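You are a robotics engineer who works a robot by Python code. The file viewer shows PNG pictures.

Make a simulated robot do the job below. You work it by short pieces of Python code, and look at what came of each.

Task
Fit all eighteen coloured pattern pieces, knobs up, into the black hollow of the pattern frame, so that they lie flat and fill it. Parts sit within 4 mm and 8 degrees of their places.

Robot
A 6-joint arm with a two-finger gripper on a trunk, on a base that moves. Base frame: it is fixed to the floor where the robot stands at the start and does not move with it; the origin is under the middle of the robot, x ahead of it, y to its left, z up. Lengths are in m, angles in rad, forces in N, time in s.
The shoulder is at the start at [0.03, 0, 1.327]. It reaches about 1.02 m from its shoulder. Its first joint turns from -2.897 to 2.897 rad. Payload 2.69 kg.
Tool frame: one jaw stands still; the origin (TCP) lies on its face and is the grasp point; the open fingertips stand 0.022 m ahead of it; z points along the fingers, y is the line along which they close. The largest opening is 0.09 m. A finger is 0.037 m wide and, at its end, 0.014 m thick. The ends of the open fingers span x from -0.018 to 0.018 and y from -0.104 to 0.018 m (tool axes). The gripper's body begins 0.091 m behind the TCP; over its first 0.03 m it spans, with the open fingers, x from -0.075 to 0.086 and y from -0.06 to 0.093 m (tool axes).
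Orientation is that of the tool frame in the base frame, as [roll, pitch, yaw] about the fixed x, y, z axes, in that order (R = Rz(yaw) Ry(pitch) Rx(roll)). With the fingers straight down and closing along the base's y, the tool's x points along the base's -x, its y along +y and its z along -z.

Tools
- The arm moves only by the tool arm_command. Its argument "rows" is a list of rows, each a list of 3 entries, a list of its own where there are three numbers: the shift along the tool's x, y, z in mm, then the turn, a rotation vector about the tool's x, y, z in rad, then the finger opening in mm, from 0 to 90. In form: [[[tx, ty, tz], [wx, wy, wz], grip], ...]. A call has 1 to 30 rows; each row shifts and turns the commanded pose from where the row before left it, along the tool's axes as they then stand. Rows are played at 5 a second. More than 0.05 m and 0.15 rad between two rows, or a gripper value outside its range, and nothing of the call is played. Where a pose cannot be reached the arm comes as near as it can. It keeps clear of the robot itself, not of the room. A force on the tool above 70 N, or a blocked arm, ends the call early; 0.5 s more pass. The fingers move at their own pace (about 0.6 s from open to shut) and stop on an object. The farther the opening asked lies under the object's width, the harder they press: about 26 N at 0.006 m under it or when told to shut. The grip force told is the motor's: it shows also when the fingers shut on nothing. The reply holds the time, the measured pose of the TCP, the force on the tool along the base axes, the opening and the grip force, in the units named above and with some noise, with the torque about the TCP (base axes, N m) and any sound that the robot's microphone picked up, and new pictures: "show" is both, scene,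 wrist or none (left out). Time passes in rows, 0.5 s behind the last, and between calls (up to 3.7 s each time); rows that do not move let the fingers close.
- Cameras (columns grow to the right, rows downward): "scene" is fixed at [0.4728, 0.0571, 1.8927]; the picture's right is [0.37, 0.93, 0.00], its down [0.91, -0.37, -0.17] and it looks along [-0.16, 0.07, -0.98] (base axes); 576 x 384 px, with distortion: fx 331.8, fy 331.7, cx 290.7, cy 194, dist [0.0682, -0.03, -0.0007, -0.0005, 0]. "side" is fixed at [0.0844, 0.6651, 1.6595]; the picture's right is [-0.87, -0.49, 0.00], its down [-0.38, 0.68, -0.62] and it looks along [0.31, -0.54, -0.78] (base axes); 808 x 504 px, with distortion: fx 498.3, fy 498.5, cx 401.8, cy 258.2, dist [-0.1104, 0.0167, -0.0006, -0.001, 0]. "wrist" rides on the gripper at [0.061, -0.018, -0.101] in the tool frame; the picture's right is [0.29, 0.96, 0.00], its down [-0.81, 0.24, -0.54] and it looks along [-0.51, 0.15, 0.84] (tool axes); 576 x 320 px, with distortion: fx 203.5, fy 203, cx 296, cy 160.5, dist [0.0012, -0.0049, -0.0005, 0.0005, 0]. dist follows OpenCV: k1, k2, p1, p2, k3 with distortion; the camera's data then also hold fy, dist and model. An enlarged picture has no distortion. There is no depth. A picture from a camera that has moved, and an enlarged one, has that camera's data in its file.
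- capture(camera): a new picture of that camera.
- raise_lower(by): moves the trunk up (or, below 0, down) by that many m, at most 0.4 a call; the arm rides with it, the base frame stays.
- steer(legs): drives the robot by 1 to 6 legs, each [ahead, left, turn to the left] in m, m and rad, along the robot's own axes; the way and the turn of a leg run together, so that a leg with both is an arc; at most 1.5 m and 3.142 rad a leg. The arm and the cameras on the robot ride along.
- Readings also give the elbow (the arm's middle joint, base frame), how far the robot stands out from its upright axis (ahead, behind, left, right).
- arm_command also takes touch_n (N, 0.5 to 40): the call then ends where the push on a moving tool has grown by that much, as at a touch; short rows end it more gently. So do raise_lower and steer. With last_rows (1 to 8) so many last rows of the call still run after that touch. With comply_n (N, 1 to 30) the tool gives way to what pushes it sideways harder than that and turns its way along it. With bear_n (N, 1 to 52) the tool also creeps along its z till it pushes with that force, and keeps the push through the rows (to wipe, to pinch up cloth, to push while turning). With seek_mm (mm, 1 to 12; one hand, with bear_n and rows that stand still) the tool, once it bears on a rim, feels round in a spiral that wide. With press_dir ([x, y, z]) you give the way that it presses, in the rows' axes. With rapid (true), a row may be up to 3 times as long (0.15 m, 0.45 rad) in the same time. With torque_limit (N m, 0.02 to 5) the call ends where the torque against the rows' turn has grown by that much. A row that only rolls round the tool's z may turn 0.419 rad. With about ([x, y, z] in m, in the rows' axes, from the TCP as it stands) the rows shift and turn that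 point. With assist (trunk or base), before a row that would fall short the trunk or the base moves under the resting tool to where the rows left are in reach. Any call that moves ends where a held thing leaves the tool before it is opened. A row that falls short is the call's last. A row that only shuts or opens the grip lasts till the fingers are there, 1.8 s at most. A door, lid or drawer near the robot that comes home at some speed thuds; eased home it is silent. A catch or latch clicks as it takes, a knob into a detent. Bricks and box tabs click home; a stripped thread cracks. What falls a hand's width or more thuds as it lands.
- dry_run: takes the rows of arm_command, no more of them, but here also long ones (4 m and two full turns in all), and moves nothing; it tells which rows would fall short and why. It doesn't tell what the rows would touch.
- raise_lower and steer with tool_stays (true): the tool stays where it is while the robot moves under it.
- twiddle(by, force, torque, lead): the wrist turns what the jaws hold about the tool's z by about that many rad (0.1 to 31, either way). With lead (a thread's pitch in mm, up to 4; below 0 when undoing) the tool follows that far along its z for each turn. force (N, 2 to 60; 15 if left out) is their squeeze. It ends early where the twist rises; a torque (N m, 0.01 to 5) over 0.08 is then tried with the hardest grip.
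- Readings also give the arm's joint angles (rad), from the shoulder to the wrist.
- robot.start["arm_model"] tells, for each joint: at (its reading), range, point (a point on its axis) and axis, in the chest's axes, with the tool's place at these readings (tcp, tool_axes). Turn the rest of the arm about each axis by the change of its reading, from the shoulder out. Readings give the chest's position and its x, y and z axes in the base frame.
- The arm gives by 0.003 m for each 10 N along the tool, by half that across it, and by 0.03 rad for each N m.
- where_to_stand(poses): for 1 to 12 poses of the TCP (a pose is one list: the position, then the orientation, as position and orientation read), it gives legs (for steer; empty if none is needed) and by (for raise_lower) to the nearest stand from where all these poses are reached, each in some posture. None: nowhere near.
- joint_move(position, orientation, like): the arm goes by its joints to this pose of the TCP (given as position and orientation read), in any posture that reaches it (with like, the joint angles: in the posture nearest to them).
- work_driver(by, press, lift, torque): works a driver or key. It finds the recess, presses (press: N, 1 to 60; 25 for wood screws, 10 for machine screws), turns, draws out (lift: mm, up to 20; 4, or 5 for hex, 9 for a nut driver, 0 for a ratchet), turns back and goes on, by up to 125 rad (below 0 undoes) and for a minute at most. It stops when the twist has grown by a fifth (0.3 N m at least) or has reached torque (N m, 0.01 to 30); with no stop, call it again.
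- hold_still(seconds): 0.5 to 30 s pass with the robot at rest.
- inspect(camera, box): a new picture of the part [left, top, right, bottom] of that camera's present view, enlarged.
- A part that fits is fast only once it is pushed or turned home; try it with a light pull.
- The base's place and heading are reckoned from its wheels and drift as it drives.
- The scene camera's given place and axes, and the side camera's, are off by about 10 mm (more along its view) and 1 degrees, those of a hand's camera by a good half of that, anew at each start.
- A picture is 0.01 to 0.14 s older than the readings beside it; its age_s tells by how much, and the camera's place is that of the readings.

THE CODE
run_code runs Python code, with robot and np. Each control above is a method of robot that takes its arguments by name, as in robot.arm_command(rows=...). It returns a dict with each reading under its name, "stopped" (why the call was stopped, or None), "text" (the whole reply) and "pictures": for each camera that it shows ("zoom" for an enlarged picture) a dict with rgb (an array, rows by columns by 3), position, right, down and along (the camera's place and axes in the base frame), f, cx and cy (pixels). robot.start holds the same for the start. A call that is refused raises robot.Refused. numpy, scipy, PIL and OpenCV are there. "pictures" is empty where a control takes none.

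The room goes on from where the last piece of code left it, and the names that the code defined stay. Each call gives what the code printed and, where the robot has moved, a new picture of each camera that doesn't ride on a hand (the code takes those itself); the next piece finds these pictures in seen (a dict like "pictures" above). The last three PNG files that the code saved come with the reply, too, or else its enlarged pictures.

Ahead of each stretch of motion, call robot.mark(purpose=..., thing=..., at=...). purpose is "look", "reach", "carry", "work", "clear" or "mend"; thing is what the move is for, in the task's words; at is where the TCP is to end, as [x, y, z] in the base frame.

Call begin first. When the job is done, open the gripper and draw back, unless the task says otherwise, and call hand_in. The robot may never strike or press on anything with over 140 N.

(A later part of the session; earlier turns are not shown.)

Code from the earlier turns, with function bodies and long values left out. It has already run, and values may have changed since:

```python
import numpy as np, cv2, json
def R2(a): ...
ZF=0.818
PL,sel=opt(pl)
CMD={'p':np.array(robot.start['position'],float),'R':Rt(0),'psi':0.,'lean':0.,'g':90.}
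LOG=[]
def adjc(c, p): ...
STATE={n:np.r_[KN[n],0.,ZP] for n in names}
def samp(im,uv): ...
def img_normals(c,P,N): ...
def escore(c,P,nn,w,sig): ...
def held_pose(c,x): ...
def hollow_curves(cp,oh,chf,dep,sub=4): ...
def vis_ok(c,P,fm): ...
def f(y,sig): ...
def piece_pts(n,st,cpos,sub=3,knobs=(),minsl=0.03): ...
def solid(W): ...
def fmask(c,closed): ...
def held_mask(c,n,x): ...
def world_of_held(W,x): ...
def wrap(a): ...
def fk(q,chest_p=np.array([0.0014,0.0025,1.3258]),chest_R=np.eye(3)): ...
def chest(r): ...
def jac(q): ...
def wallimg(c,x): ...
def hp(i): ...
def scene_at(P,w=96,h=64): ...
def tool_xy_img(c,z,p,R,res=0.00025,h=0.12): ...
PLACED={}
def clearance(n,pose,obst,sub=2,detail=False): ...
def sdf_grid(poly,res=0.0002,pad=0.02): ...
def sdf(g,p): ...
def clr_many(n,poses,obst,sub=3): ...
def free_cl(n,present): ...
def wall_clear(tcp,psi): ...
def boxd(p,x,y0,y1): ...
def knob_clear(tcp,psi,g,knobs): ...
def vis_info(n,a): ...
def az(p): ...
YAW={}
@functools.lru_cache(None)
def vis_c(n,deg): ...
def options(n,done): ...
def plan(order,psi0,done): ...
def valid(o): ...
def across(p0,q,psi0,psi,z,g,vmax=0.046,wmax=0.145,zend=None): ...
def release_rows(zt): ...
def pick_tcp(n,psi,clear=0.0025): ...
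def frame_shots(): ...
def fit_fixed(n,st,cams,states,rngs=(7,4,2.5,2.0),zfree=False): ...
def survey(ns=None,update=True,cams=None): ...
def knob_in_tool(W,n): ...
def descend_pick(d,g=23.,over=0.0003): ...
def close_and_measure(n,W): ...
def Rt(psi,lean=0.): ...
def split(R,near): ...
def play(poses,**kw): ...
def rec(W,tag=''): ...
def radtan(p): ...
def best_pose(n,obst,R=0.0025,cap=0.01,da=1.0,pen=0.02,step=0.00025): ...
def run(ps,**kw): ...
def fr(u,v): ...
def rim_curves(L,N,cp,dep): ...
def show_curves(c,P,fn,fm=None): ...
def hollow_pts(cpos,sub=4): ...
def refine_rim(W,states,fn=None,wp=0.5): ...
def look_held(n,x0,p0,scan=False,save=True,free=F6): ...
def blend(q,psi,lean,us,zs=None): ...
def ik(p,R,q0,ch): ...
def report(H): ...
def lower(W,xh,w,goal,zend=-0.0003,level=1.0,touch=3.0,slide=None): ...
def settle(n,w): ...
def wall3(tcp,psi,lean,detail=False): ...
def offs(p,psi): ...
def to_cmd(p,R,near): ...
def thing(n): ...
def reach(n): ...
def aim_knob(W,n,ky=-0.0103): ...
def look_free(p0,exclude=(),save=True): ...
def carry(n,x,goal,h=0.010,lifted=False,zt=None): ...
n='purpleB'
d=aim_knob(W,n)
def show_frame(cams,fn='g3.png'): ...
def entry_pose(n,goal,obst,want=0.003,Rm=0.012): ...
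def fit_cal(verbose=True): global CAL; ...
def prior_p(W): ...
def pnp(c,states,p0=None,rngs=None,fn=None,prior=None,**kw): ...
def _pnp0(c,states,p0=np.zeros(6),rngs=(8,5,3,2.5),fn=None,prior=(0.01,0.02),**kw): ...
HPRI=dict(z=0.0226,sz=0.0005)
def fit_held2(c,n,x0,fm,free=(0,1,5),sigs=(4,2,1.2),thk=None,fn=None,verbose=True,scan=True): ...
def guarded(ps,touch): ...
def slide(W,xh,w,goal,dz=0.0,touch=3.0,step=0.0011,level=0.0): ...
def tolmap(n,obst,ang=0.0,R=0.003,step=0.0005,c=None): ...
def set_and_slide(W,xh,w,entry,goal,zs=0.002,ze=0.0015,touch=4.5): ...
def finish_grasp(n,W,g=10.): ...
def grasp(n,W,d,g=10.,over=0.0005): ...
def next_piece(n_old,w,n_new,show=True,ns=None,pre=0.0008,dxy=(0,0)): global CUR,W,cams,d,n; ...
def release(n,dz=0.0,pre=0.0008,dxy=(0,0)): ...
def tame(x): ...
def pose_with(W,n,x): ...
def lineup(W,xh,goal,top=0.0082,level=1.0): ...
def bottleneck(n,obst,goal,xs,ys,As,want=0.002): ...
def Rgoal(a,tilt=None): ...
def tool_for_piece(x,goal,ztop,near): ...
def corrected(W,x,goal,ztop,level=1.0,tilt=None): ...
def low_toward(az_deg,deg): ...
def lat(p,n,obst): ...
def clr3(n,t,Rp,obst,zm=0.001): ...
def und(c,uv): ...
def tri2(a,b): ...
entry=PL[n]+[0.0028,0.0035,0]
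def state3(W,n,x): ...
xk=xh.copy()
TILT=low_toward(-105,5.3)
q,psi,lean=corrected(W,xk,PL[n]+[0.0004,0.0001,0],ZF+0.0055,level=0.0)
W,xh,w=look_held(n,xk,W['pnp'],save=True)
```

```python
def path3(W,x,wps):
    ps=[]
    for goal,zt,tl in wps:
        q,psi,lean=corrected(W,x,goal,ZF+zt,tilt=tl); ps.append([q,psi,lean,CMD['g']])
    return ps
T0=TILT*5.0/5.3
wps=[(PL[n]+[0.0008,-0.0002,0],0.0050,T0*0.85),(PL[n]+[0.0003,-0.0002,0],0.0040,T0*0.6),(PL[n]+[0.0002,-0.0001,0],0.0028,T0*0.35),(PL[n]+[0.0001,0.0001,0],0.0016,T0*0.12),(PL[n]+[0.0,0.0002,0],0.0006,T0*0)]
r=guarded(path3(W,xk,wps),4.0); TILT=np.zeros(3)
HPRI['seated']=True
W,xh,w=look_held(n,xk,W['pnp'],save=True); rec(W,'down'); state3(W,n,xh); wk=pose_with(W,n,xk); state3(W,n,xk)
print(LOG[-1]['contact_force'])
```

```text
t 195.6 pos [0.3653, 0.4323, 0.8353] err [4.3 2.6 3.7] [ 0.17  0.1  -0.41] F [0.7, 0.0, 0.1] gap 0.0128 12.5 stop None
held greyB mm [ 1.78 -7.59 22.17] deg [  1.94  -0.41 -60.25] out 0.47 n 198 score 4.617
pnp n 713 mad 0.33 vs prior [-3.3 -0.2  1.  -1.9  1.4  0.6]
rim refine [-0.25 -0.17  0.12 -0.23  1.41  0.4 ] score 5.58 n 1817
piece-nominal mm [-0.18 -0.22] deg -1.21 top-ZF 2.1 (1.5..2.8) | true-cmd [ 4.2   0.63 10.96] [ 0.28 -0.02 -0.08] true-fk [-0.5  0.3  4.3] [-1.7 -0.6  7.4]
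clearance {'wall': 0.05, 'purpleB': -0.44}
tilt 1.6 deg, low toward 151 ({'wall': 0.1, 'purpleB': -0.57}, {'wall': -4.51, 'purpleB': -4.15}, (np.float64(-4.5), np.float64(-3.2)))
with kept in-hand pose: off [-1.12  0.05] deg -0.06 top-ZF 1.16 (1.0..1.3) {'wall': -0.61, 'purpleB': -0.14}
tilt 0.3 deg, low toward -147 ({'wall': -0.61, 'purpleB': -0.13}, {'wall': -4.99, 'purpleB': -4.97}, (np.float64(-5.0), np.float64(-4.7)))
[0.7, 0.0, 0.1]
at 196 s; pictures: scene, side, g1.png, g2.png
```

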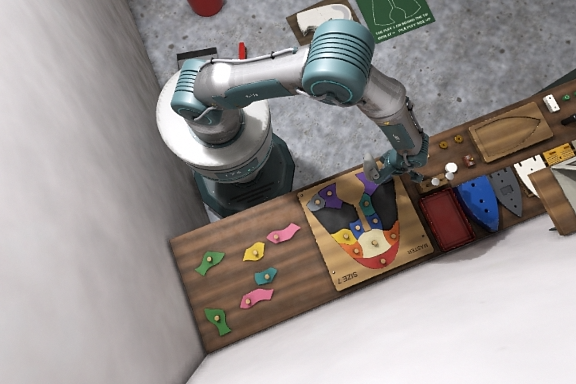

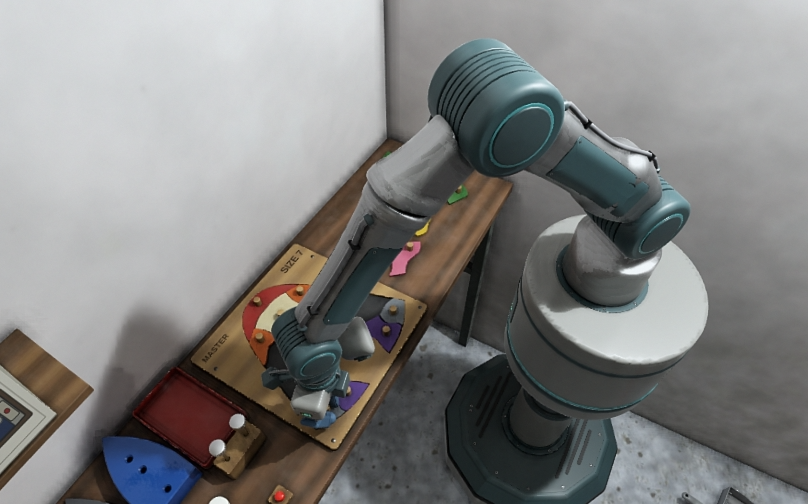

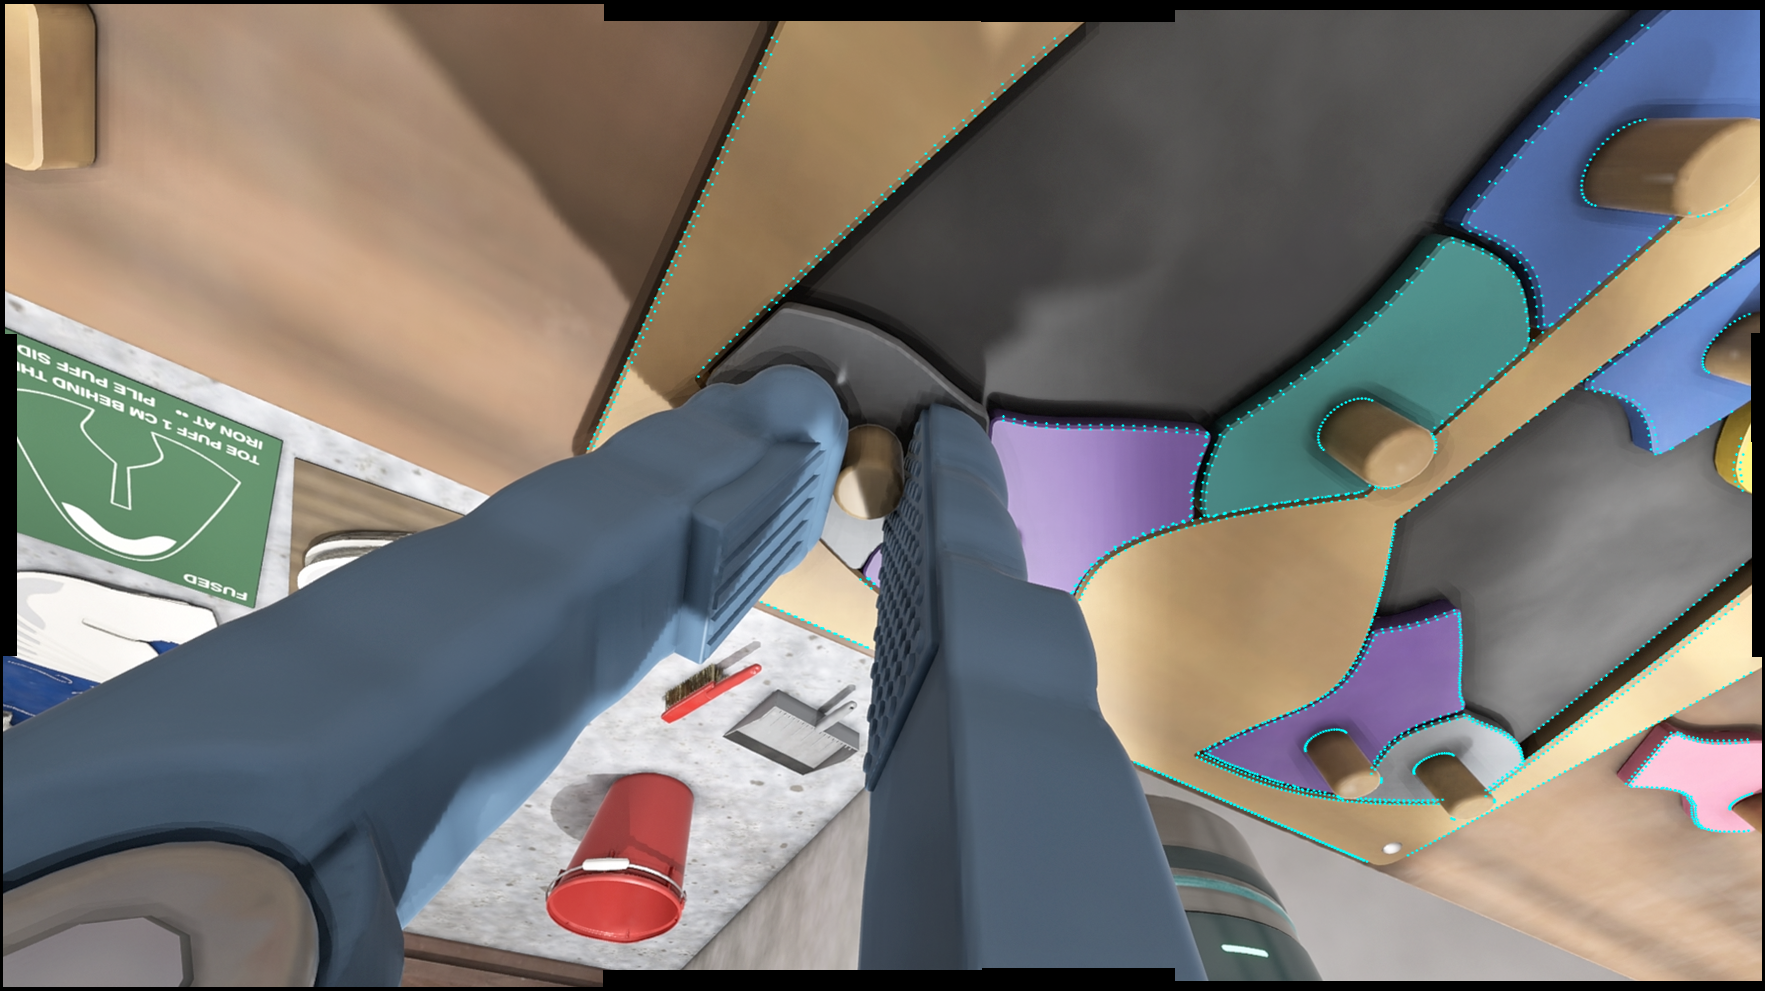

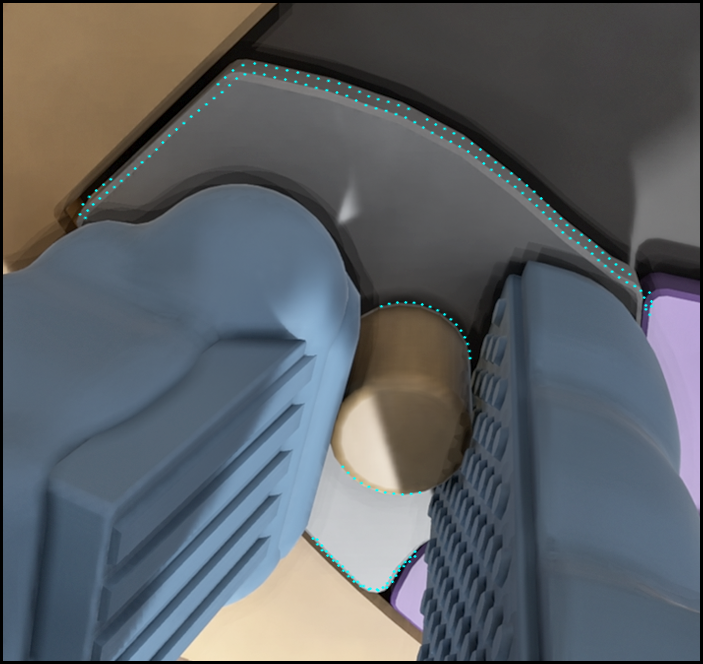

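```python
next_piece('greyB',wk,'yellowA',pre=0.0002,dxy=(0.0002,0.0))
tolmap('yellowA',PLACED)
```

```text
t 197.7 pos [0.3665, 0.4269, 0.8602] err [5.5 0.9 3.4] [ 0.13  0.21 -0.41] F [0.0, -0.4, -0.2] gap 0.02 0.0 stop None
rows 18 wall 154.5 every row is in reach
t 202.1 pos [0.4336, -0.0419, 0.8481] err [3.2 0.4 2.8] [-0.06  0.   -0.43] F [0.5, -0.3, -0.3] gap 0.0221 0.1 stop None
greyA    off [-0.62 -1.05] -0.18 moved [0.01 0.  ] -0.05 z -0.25 [0.69, 0.94]
purpleA  off [0.73 0.48] 0.45 moved [ 0.01 -0.  ] -0.01 z -0.09 [0.87, 0.73]
red      off [ 0.84 -0.31] -0.45 moved [-0.06 -0.04] 0.17 z 0.05 [0.3, 0.65]
purpleB  off [-0.67  0.12] 0.07 moved [ 0.02 -0.23] -0.06 z -0.33 [0.93, 0.92]
cream    off [ 0.55 -0.18] 0.25 moved [-0.  0.] 0.01 z -0.49 [0.78, 0.99]
orangeA  off [ 0.82 -0.01] -0.32 moved [0.56 0.32] -0.53 z -0.12 [0.37, 0.9]
orangeB  off [ 1.94 -0.7 ] -0.68 moved [0.   0.01] 0.0 z -0.56 [0.73, 0.62]
blueB    off [0.83 0.56] 0.05 moved [-0.01  0.  ] -0.05 z -0.40 [0.78, 0.71]
blueA    off [ 1.14 -0.39] 0.43 moved [-0. -0.] -0.03 z -0.31 [0.63, 0.67]
tealB    off [-0.1  -0.83] 0.38 moved [-0.01  0.02] -0.02 z -0.33 [0.67, 0.73]
yellowB  off [1.46 0.33] 0.04 moved [ 0. -0.] -0.01 z -0.42 [0.83, 1.0]
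greyB    off [-0.55  1.12] -0.04 moved [0.36 1.07] 0.03 z -0.67 [0.59, 0.82]
pnp n 453 mad 0.33 vs prior [-2.3 -0.7  0.1 -0.8  0.1  0.3]
true-cmd [ 3.34 -0.53  9.5 ] [-0.08 -0.26 -0.05] true-fk [0.71 1.47 5.26] [-3.5 -1.8  6.6]
to go [ -0.64   0.66 -20.33] tilt [-2.7   0.33]
   y: -3.0 -2.5 -2.0 -1.5 -1.0 -0.5  0.0  0.5  1.0  1.5  2.0  2.5  3.0
-3.0     .    .    .    .    .    . -0.3  0.2  0.7  0.2 -0.3    .    .
-2.5     .    .    .    .    .    . -0.2  0.3  0.5  0.0    .    .    .
-2.0     .    .    .    .    .    . -0.1  0.4  0.3 -0.1    .    .    .
-1.5     .    .    .    .    .    .  0.0  0.5  0.2 -0.3    .    .    .
-1.0     .    .    .    .    . -0.4  0.1  0.4 -0.0    .    .    .    .
-0.5     .    .    .    .    . -0.4  0.1  0.3 -0.2    .    .    .    .
 0.0     .    .    .    .    . -0.4  0.1  0.1 -0.4    .    .    .    .
 0.5     .    .    .    .    . -0.3  0.2 -0.1    .    .    .    .    .
 1.0     .    .    .    .    . -0.3  0.2 -0.2    .    .    .    .    .
 1.5     .    .    .    .    . -0.1  0.1 -0.4    .    .    .    .    .
 2.0     .    .    .    .    . -0.1 -0.1    .    .    .    .    .    .
 2.5     .    .    .    .    . -0.3 -0.2    .    .    .    .    .    .
 3.0     .    .    .    .    .    .    .    .    .    .    .    .    .
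at 202 s; pictures: scene, side, g3.png
```

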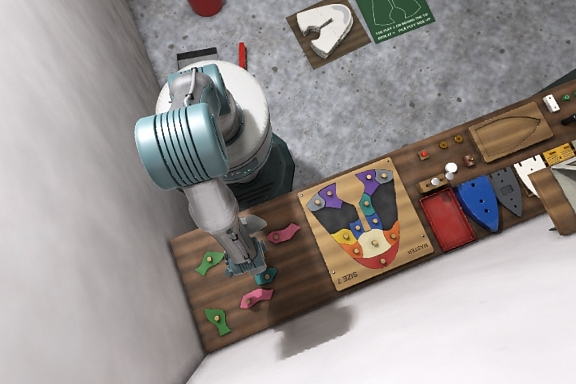

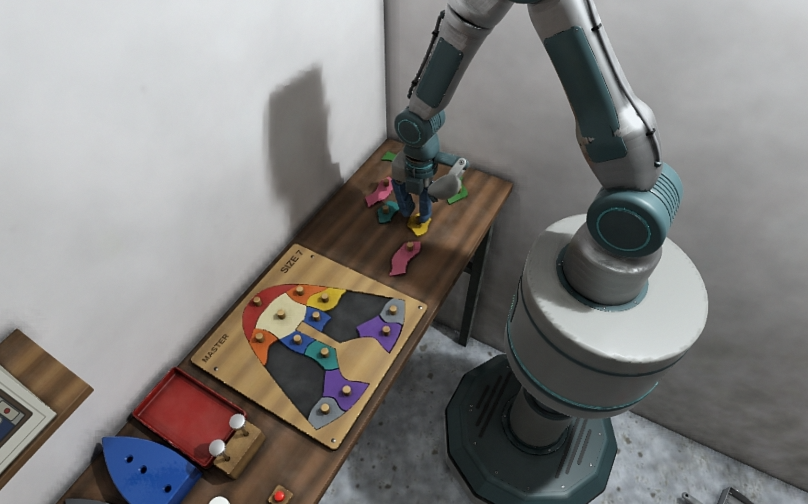

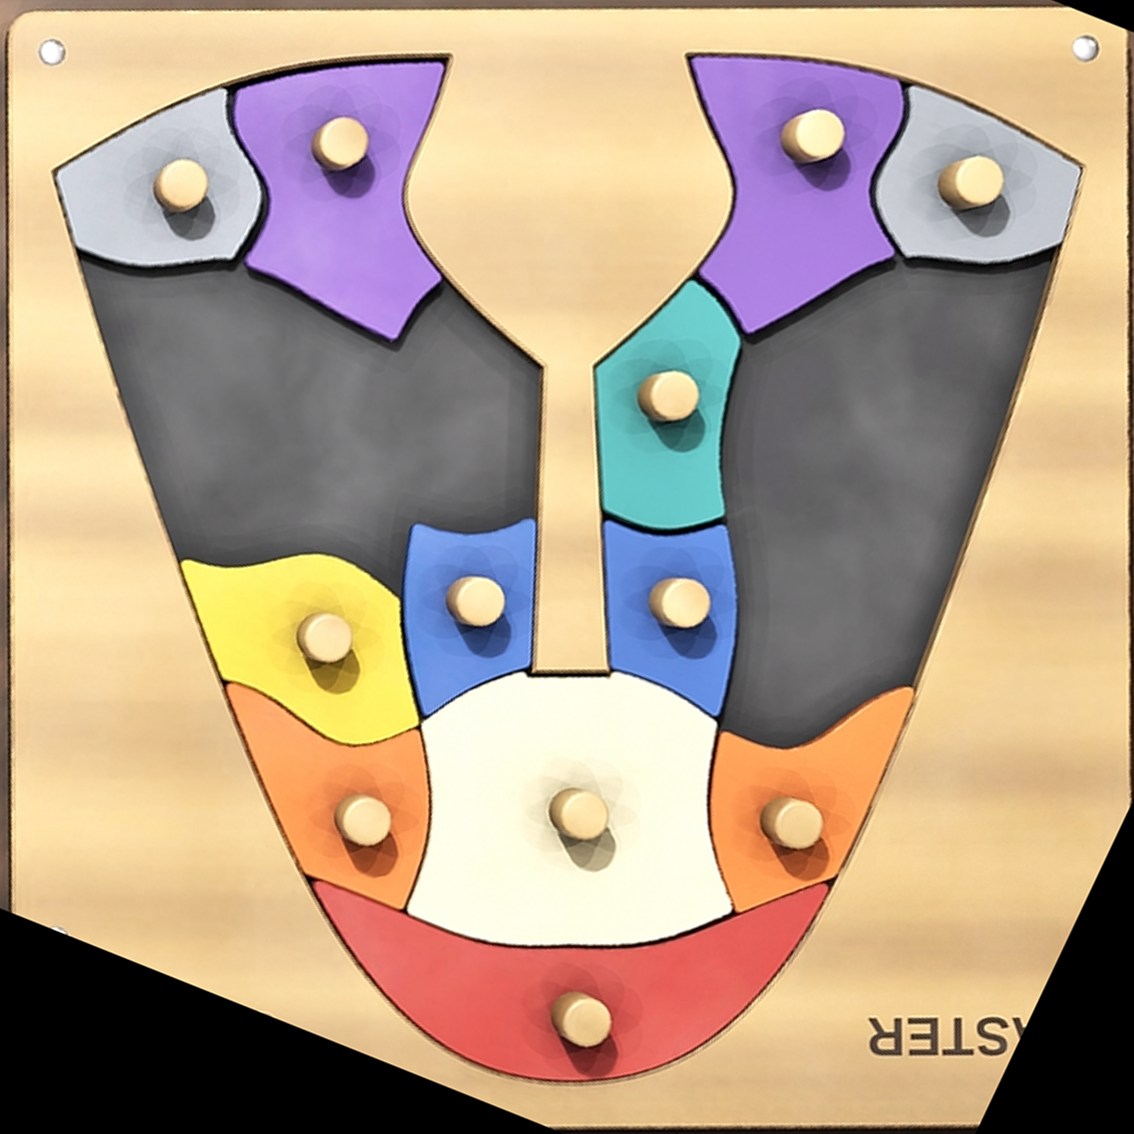

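```python
for m,o in (('orangeA',(0.82,0.0,-0.32)),('red',(0.85,-0.3,-0.45))):
    STATE[m]=np.r_[PL[m]+[o[0]/1000,o[1]/1000,np.radians(o[2])],ZF]; PLACED[m]=STATE[m]
W,xh,w=grasp(n,W,d)
assert 0.012<LOG[-1]['finger_gap']<0.0145
goal=PL[n]+[0.0014,-0.0001,0]
entry=entry_pose(n,goal,PLACED,want=0.0027,Rm=0.018)
for u in np.linspace(0,1,7): print(round(u,2),clearance(n,goal+(entry-goal)*u,PLACED,detail=True))
xh=tame(xh)
carry(n,xh,entry,h=0.011)
W,xh,w=look_held(n,xh,None,save=True); rec(W,'hover')
print('to entry',((entry-w[:3])[:2]*1000).round(2))
```

```text
t 204.1 pos [0.431, -0.0414, 0.8282] err [1.2 0.2 3.8] [ 0.05  0.01 -0.43] F [1.0, 0.2, 0.8] gap 0.0221 0.0 stop stopped in row 6: the force on the tool changed by as much as was asked; the commanded pose now lies on the row's line, as far along as the tool got
pnp n 283 mad 0.33 vs prior [-1.9 -0.7  0.1 -0.8 -0.7  0.6]
true-cmd [ 2.66 -0.18  9.13] [-0.03 -0.29 -0.12] true-fk [0.4  1.33 5.25] [-3.3 -2.3  5.8]
to go [ 0.66 -0.35 -0.07] tilt [-2.66  0.28]
t 204.6 pos [0.4309, -0.0413, 0.8284] err [1.1 0.3 3. ] [ 0.11  0.07 -0.43] F [-0.1, -0.3, 0.7] gap 0.0132 8.8 stop None
held yellowA mm [ 0.54 -8.12 23.03] deg [  3.27  -1.04 -97.33] out 0.18 n 291 score 5.064
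pnp n 230 mad 0.32 vs prior [-2.8  0.9  2.2 -0.7 -1.1  0.7]
rim refine [-0.08 -0.77  0.13 -1.98 -2.65 -0.33] score 4.66 n 829
piece-nominal mm [ -59.79 -436.  ] deg 159.52 top-ZF -7.97 (-8.7..-7.5) | true-cmd [2.02 2.17 8.07] [ 0.14 -0.17 -0.15] true-fk [0.8 3.7 4. ] [-0.6 -4.1  4.3]
on table: moved [-3.48  2.05] -2.63 z -1.47
entry [-11.    2.5] 3.0 clear 1.9 goal clear 0.22
0.0 {'wall': 0.22, 'cream': 1.39, 'orangeB': 0.83, 'blueA': 0.22}
0.17 {'wall': 0.57, 'cream': 2.59, 'orangeB': 1.92, 'blueA': 0.45}
0.33 {'wall': 0.88, 'cream': 3.89, 'orangeB': 2.98, 'blueA': 0.75}
0.5 {'wall': 1.12, 'cream': 5.33, 'orangeB': 4.04, 'blueA': 0.98}
0.67 {'wall': 1.39, 'cream': 6.87, 'orangeB': 5.1, 'blueA': 1.3}
0.83 {'wall': 1.64, 'cream': 8.46, 'orangeB': 6.18, 'blueA': 1.59}
1.0 {'wall': 1.87, 'orangeB': 7.26, 'blueA': 1.84}
rows 27 wall 85.1 every row is in reach
t 211.0 pos [0.4972, 0.4024, 0.8437] err [4.6 1.1 2.1] [ 0.27  0.03 -0.29] F [0.1, 0.9, -1.9] gap 0.0128 15.0 stop None
held yellowA mm [ 0.69 -8.12 22.85] deg [  3.76  -1.12 -97.37] out 0.1 n 280 score 5.724
pnp n 681 mad 0.3 vs prior [-1.6 -2.5 -0.6 -1.2 -0.6 -2.3]
rim refine [-0.08 -0.17  0.02 -0.49  0.19 -0.71] score 5.33 n 1599
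piece-nominal mm [-7.58  4.07] deg 2.92 top-ZF 9.76 (9.1..10.2) | true-cmd [4.66 1.7  9.47] [0.26 0.27 0.09] true-fk [1.1 2.  4.3] [-3.3  4.8  9. ]
clearance {'wall': -0.38, 'cream': 9.9, 'orangeB': 4.66, 'blueA': 3.86}
to entry [-2.02 -1.67]
at 211 s; pictures: scene, side, g1.png, g2.png
```

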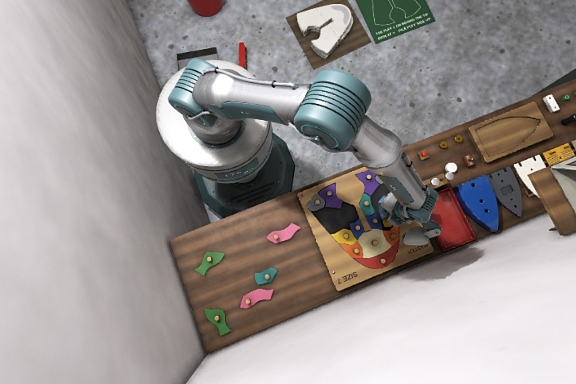

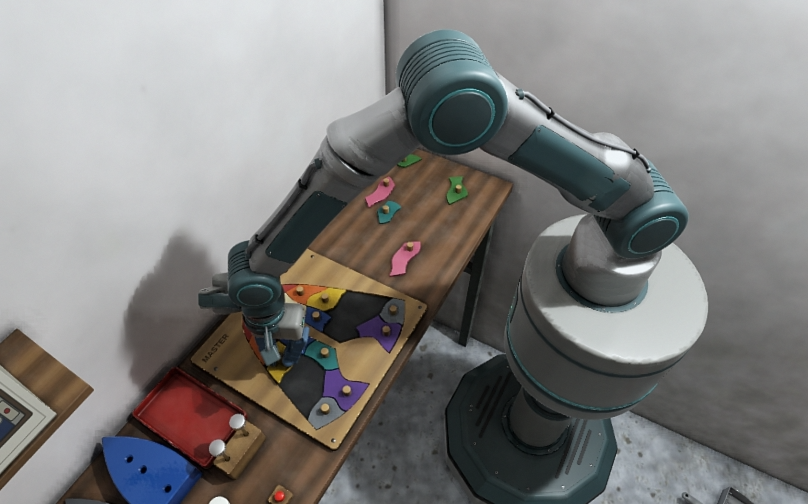

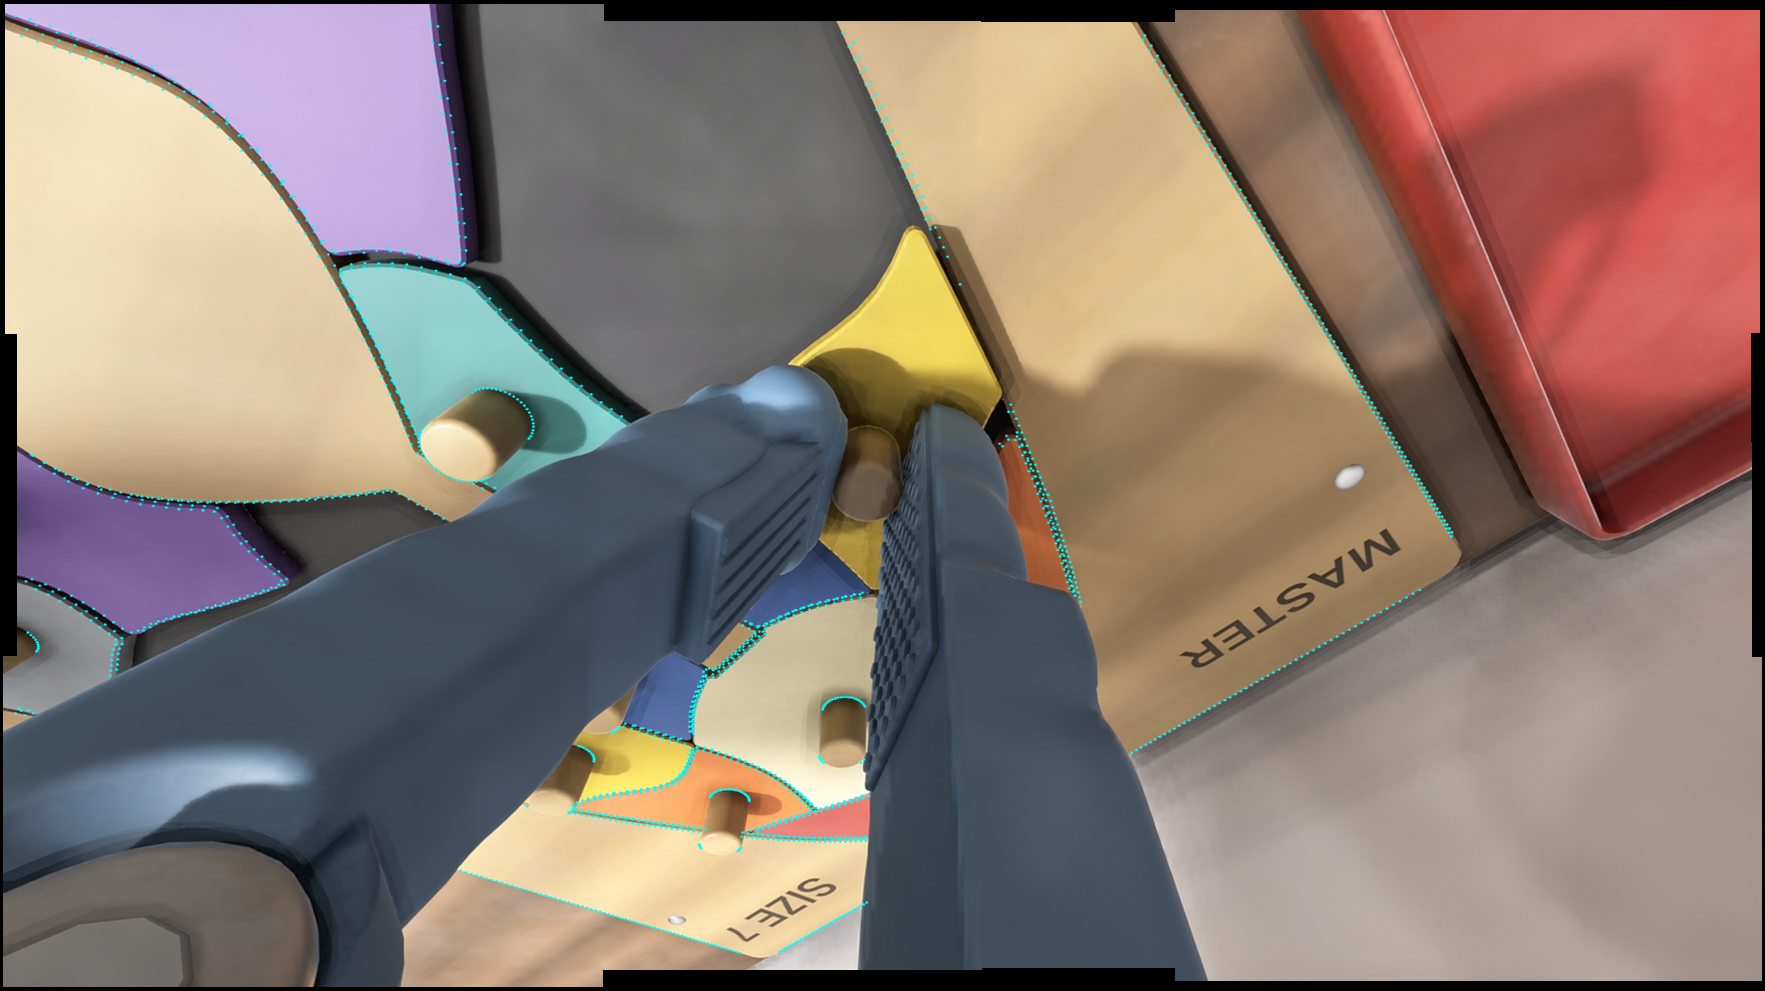

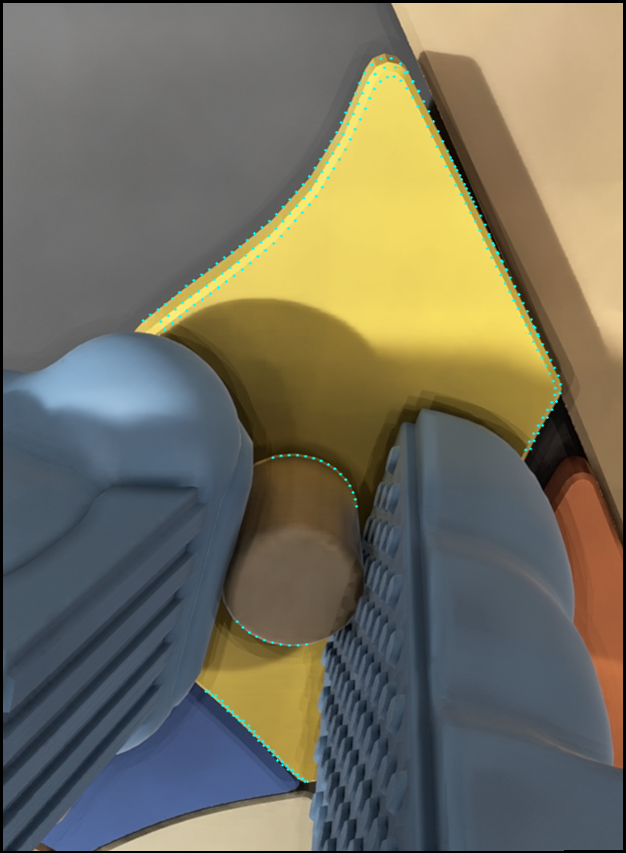

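```python
xk=xh.copy(); entry=PL[n]+[-0.0112,0.0031,np.radians(3)]
print(clearance(n,entry,PLACED,detail=True))
r=set_and_slide(W,xh,w,entry,PL[n]+[0.0012,0.0001,0],zs=0.0026,ze=0.0016)
W,xh,w=look_held(n,xh,W['pnp'],save=True); rec(W,'slid')
wk=pose_with(W,n,xk)
```

```text
{'wall': 1.75, 'orangeB': 8.12, 'blueA': 2.19}
t 213.6 pos [0.5062, 0.3988, 0.8365] err [4.6 2.1 3.1] [-0.08 -0.16 -0.4 ] F [0.0, -1.2, -0.6] gap 0.0128 14.9 stop None
held yellowA mm [ 0.76 -8.16 22.65] deg [  3.49  -1.3  -97.2 ] out 0.06 n 280 score 5.772
pnp n 633 mad 0.29 vs prior [-1.2 -2.3 -0.7 -0.5  0.3 -0.5]
rim refine [-0.12 -0.11 -0.02 -0.38  0.41 -0.27] score 5.27 n 1552
piece-nominal mm [1.21 0.49] deg 0.14 top-ZF 2.61 (2.2..3.0) | true-cmd [ 4.69  2.17 10.29] [-0.02  0.15  0.07] true-fk [1.5 2.3 4.6] [-1.   3.8  7.8]
clearance {'wall': -0.24, 'cream': 2.04, 'orangeB': 0.6, 'blueA': 0.77}
with kept in-hand pose: off [1.28 0.45] deg -0.03 top-ZF 2.42 (2.2..2.6) {'wall': -0.27, 'cream': 1.93, 'orangeB': 0.6, 'blueA': 0.72}
at 214 s; pictures: scene, side, g1.png, g2.png
```

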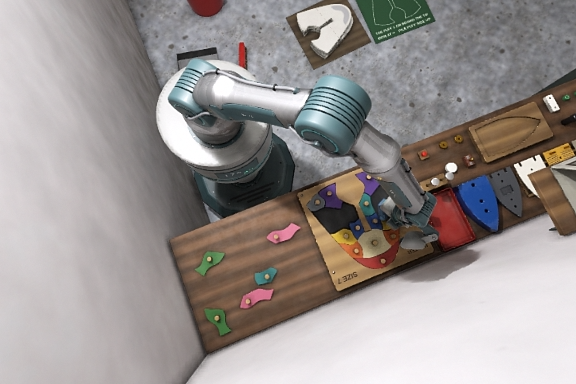

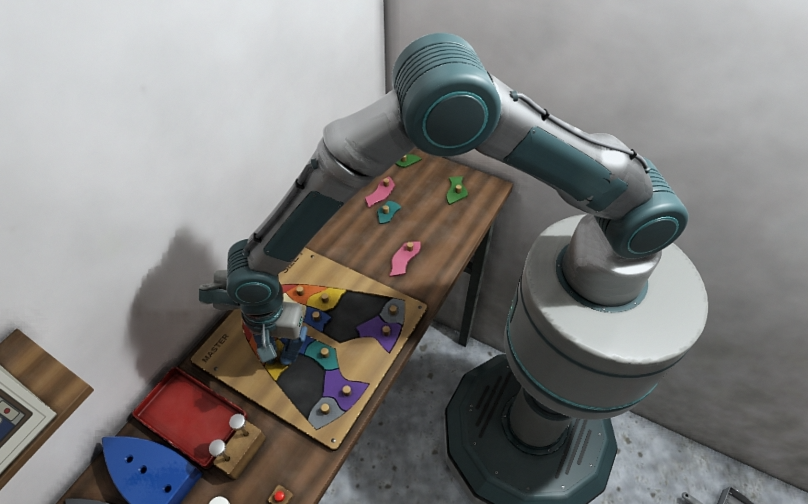

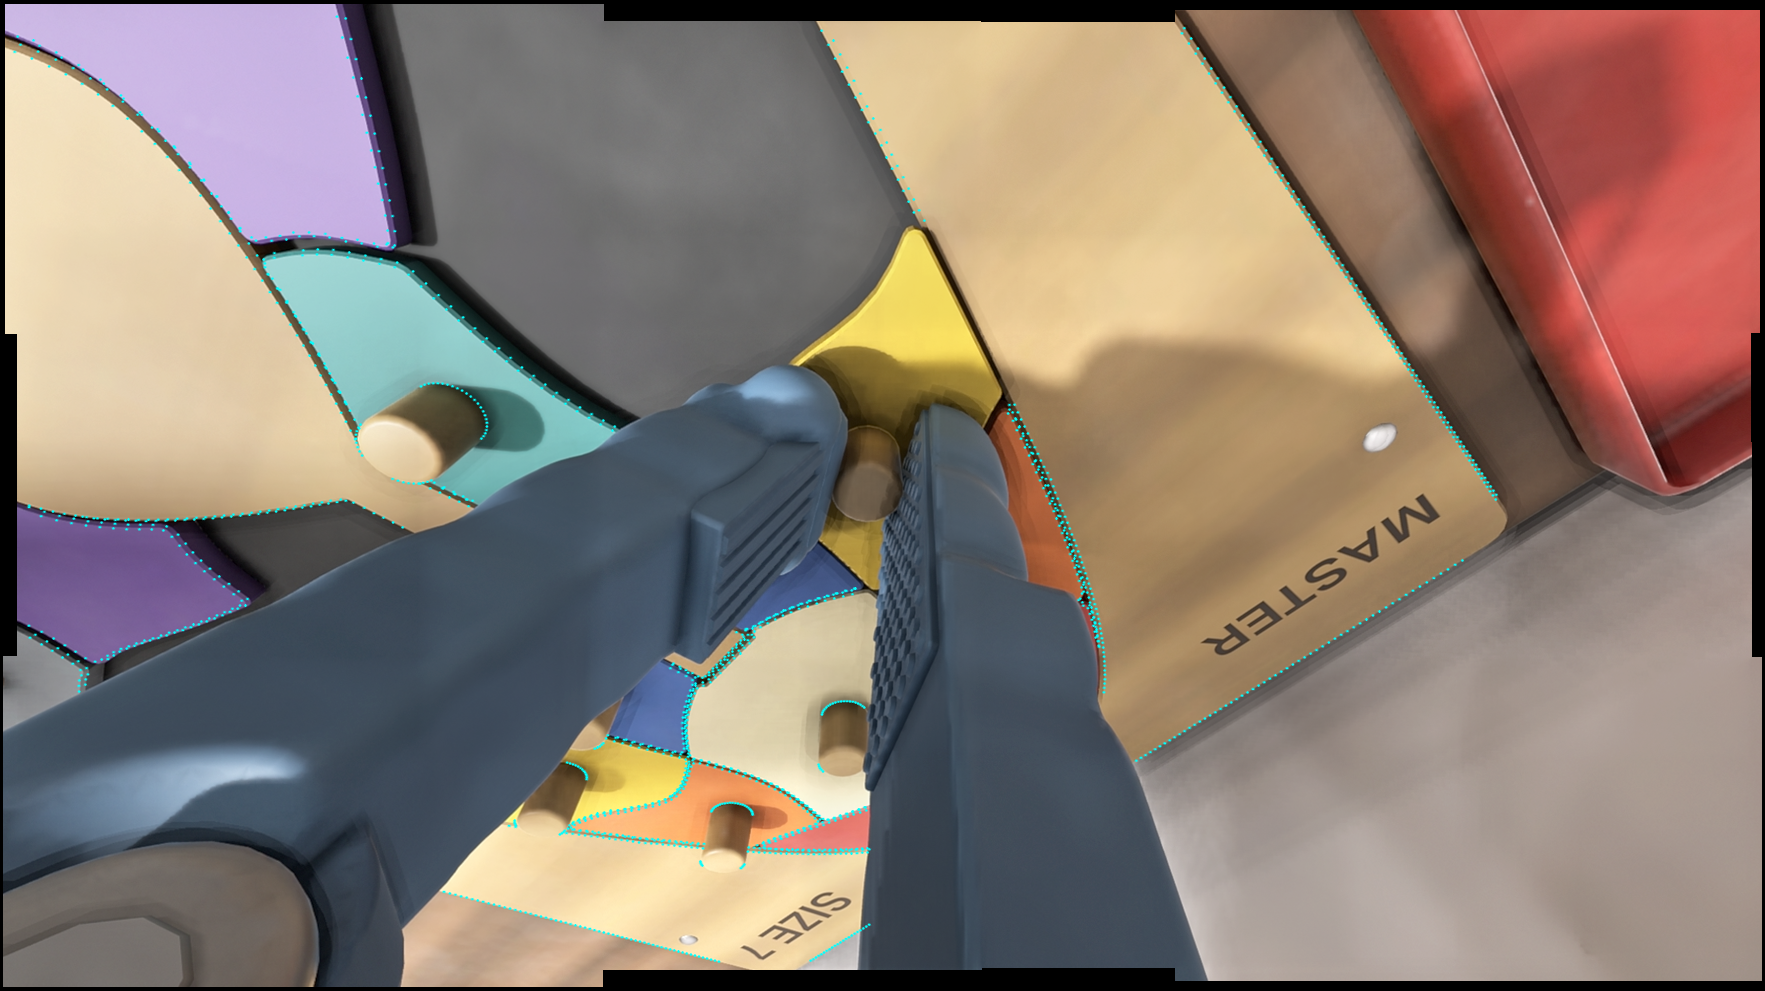

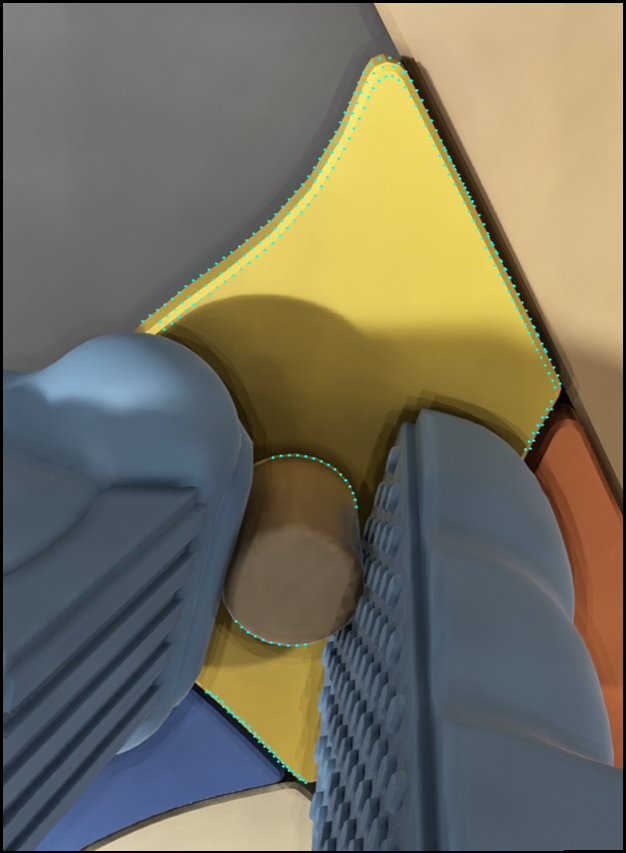

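```python
next_piece('yellowA',wk,'tealA',pre=0.0002,dxy=(0.0008,-0.0004))
tolmap('tealA',PLACED)
bp,c=best_pose('tealA',PLACED); print((bp-PL['tealA'])*[1000,1000,57.3],c)
```

```text
t 215.4 pos [0.5098, 0.3978, 0.8624] err [6.3 1.4 5.1] [-0.08 -0.16 -0.4 ] F [-0.1, 0.6, 0.8] gap 0.0201 0.0 stop None
rows 15 wall 44.6 every row is in reach
t 219.3 pos [0.5316, -0.0371, 0.8453] err [2.2 2.3 0. ] [-0.03  0.12 -0.16] F [0.4, -0.2, 0.3] gap 0.0215 0.1 stop None
greyA    off [-0.63 -1.06] -0.18 moved [-0.01 -0.01] 0.01 z -0.25 [0.69, 0.93]
purpleA  off [0.73 0.48] 0.46 moved [-0.01  0.  ] 0.01 z -0.10 [0.88, 0.73]
red      off [ 0.83 -0.31] -0.42 moved [-0.02 -0.01] 0.03 z 0.06 [0.28, 0.65]
purpleB  off [-0.67  0.13] 0.07 moved [0. 0.] -0.0 z -0.33 [0.92, 0.92]
cream    off [ 0.55 -0.18] 0.24 moved [0. 0.] -0.0 z -0.50 [0.77, 0.99]
orangeA  off [ 0.82 -0.  ] -0.32 moved [-0. -0.] 0.0 z -0.13 [0.38, 0.9]
orangeB  off [ 1.9  -0.72] -0.46 moved [-0.04 -0.01] 0.22 z -0.68 [0.54, 0.59]
blueB    off [0.84 0.55] 0.08 moved [ 0. -0.] 0.03 z -0.40 [0.78, 0.71]
blueA    off [ 1.14 -0.36] 0.5 moved [-0.    0.03] 0.07 z -0.29 [0.54, 0.7]
tealB    off [-0.1  -0.82] 0.38 moved [-0.  0.] -0.0 z -0.33 [0.67, 0.71]
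yellowB  off [1.46 0.32] 0.05 moved [-0. -0.] 0.01 z -0.43 [0.83, 1.0]
greyB    off [-0.56  1.12] -0.04 moved [-0.01 -0.  ] -0.01 z -0.65 [0.58, 0.82]
yellowA  off [1.83 0.04] 0.09 moved [-0.25 -0.01] 0.11 z -0.71 [0.75, 0.9]
pnp n 337 mad 0.3 vs prior [ 0.7 -2.8 -2.9 -0.3  0.1  1.2]
true-cmd [4.42 1.39 7.69] [0.25 0.2  0.24] true-fk [3.91 1.59 6.54] [1.8 0.7 5.8]
to go [ -1.69  -1.06 -18.53] tilt [-3.   -0.12]
   y: -3.0 -2.5 -2.0 -1.5 -1.0 -0.5  0.0  0.5  1.0  1.5  2.0  2.5  3.0
-3.0     .    .    .    .    .    .    .    .    .    .    .    .    .
-2.5     .    .    .    .    .    .    .    .    .    .    .    .    .
-2.0     .    .    .    .    .    .    .    .    .    .    .    .    .
-1.5     .    .    .    .    .    .    .    .    .    .    .    .    .
-1.0     .    .    .    .    .    .    .    .    .    .    .    .    .
-0.5     .    .    .    .    .    .    .    . -0.4    .    .    .    .
 0.0     .    .    .    .    .    .    .    . -0.3    .    .    .    .
 0.5     .    .    .    .    .    .    . -0.2 -0.4    .    .    .    .
 1.0     .    .    .    .    .    . -0.4  0.0 -0.4    .    .    .    .
 1.5     .    .    .    .    .    . -0.4    .    .    .    .    .    .
 2.0     .    .    .    .    .    .    .    .    .    .    .    .    .
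 2.5     .    .    .    .    .    .    .    .    .    .    .    .    .
 3.0     .    .    .    .    .    .    .    .    .    .    .    .    .
[ 0.75  0.5  -0.5 ] 4.1437044e-05
at 219 s; pictures: scene, side, g3.png
```

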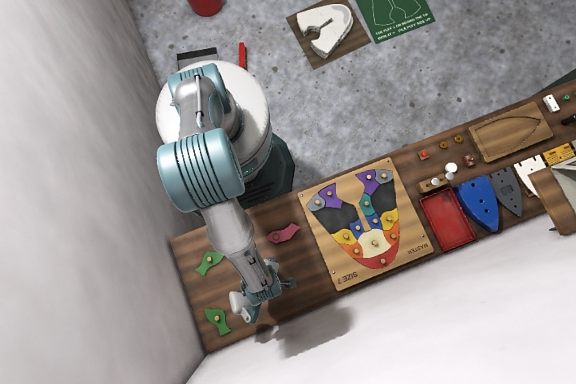

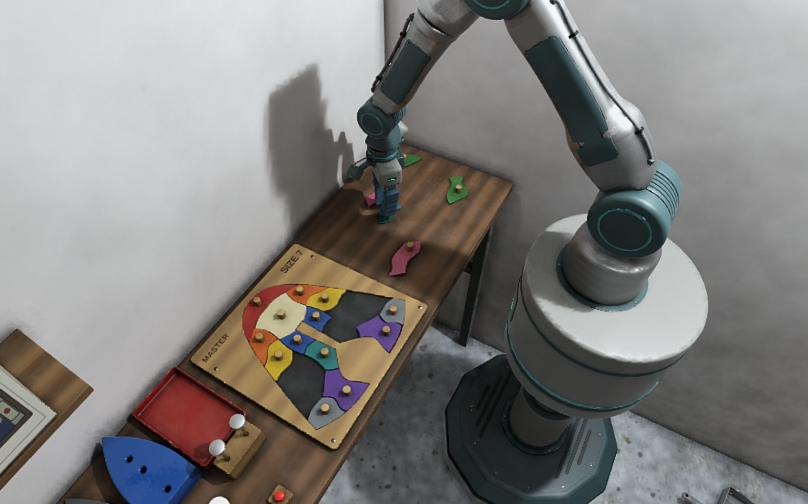

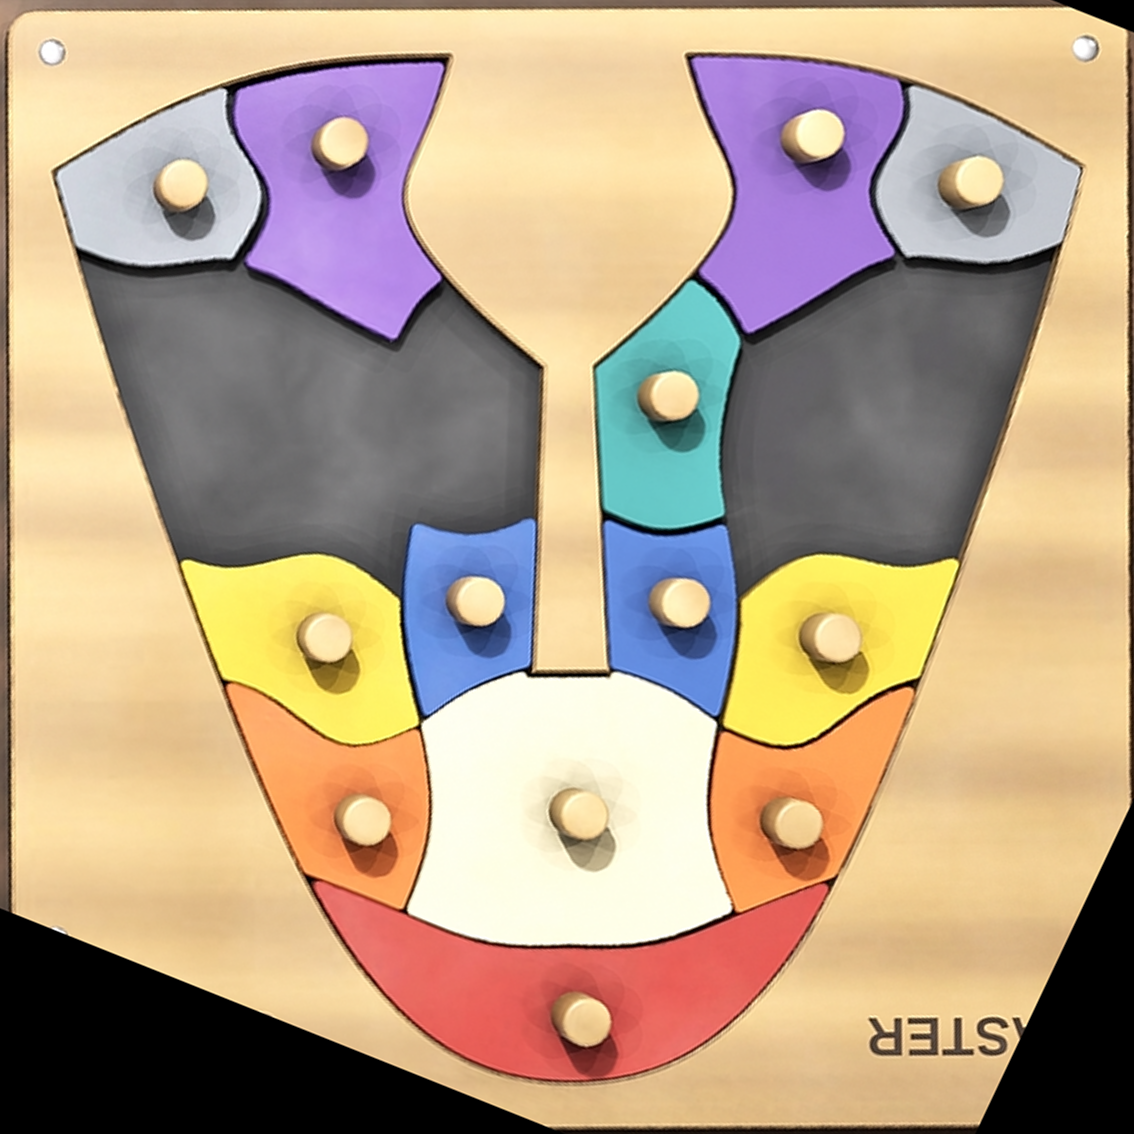

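```python
n_='tealA'
for azd in (180,195):
  for off in ((4,-1),(5,-1.5),(6,-1.5),(6,-2),(7,-2),(8,-2.5)):
    tl=low_toward(azd,5); t=np.r_[PL[n_][:2]+np.array(off)/1000,ZF+0.0048]
    print(azd,off,clr3(n_,t,Rgoal(PL[n_][2],tl),PLACED))
for off in ((0.3,0.3),(0,0.3),(0,0),(-0.3,0.2),(0.3,0)):
    print(off,clearance(n_,PL[n_]+np.r_[off,0]/1000,PLACED,detail=True))
print(clearance('purpleA',PLACED['purpleA'],PLACED,detail=True))
P2=dict(PLACED); P2['purpleA']=np.r_[PL['purpleA']+[-0.0003,0,0],ZF]; print(clearance('purpleA',P2['purpleA'],P2,detail=True)); tolmap(n_,P2)
p,R=tool_for_piece(np.r_[0,-0.008,0.0228,np.radians([3.2,-0.6]),STATE[n_][2]-YAW[n_][0]],PL[n_],ZF,YAW[n_][1]); print('knob clear',knob_clear(p,YAW[n_][1],0.02,[PLACED[m][:2] for m in PLACED]),knob_clear(p+[0.006,-0.002,0],YAW[n_][1],0.013,[PLACED[m][:2] for m in PLACED]))
```

```text
180 (4, -1) ({'wall': 1.44, 'purpleA': 0.43}, {'blueB': 1.58}, (np.float64(-4.2), np.float64(2.2)))
180 (5, -1.5) ({'wall': 1.89, 'purpleA': 0.46}, {'blueB': 1.49}, (np.float64(-4.2), np.float64(2.2)))
180 (6, -1.5) ({'wall': 1.86, 'purpleA': 0.93, 'blueB': 4.77}, {'blueB': 1.4}, (np.float64(-4.2), np.float64(2.2)))
180 (6, -2) ({'wall': 2.36, 'purpleA': 0.47, 'blueB': 4.78}, {'blueB': 1.4}, (np.float64(-4.2), np.float64(2.2)))
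180 (7, -2) ({'wall': 2.33, 'purpleA': 0.96, 'blueB': 3.78}, {'blueB': 1.32}, (np.float64(-4.2), np.float64(2.2)))
180 (8, -2.5) ({'wall': 2.81, 'purpleA': 1.08, 'blueB': 2.8}, {'blueB': 1.23}, (np.float64(-4.2), np.float64(2.2)))
195 (4, -1) ({'wall': 1.32, 'purpleA': 0.47, 'blueB': 3.36}, {'blueB': 1.38}, (np.float64(-4.3), np.float64(2.2)))
195 (5, -1.5) ({'wall': 1.76, 'purpleA': 0.53, 'blueB': 2.65}, {'blueB': 1.38}, (np.float64(-4.3), np.float64(2.2)))
195 (6, -1.5) ({'wall': 1.73, 'purpleA': 0.98, 'blueB': 1.83}, {'blueB': 1.38}, (np.float64(-4.3), np.float64(2.2)))
195 (6, -2) ({'wall': 2.23, 'purpleA': 0.54, 'blueB': 2.19}, {'blueB': 1.45}, (np.float64(-4.3), np.float64(2.2)))
195 (7, -2) ({'wall': 2.2, 'purpleA': 1.02, 'blueB': 1.56}, {'blueB': 1.38}, (np.float64(-4.3), np.float64(2.2)))
195 (8, -2.5) ({'wall': 2.68, 'purpleA': 1.12, 'blueB': 1.57}, {'blueB': 1.45}, (np.float64(-4.3), np.float64(2.2)))
(0.3, 0.3) {'wall': 0.34, 'purpleA': -0.47, 'blueB': 0.74}
(0, 0.3) {'wall': 0.35, 'purpleA': -0.63, 'blueB': 1.04}
(0, 0) {'wall': 0.59, 'purpleA': -0.88, 'blueB': 1.06}
(-0.3, 0.2) {'wall': 0.24, 'purpleA': -0.87, 'blueB': 1.35}
(0.3, 0) {'wall': 0.65, 'purpleA': -0.73, 'blueB': 0.78}
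{'wall': -0.1, 'greyA': 0.92}
{'wall': -0.3, 'greyA': 1.19}
   y: -3.0 -2.5 -2.0 -1.5 -1.0 -0.5  0.0  0.5  1.0  1.5  2.0  2.5  3.0
-3.0     .    .    .    .    .    .    .    .    .    .    .    .    .
-2.5     .    .    .    .    .    .    .    .    .    .    .    .    .
-2.0     .    .    .    .    .    .    .    .    .    .    .    .    .
-1.5     .    .    .    .    .    .    .    .    .    .    .    .    .
-1.0     .    .    .    .    .    . -0.2    .    .    .    .    .    .
-0.5     .    .    .    .    . -0.4  0.0 -0.1 -0.4    .    .    .    .
 0.0     .    .    .    .    . -0.1  0.3  0.1 -0.3    .    .    .    .
 0.5     .    .    .    . -0.3  0.1  0.5  0.1 -0.4    .    .    .    .
 1.0     .    .    .    . -0.1  0.0  0.1  0.0 -0.4    .    .    .    .
 1.5     .    .    .    .    .    . -0.4    .    .    .    .    .    .
 2.0     .    .    .    .    .    .    .    .    .    .    .    .    .
 2.5     .    .    .    .    .    .    .    .    .    .    .    .    .
 3.0     .    .    .    .    .    .    .    .    .    .    .    .    .
knob clear 0.018646288128788376 0.02077747558978949
at 219 s; pictures: none, as the robot has not moved
```

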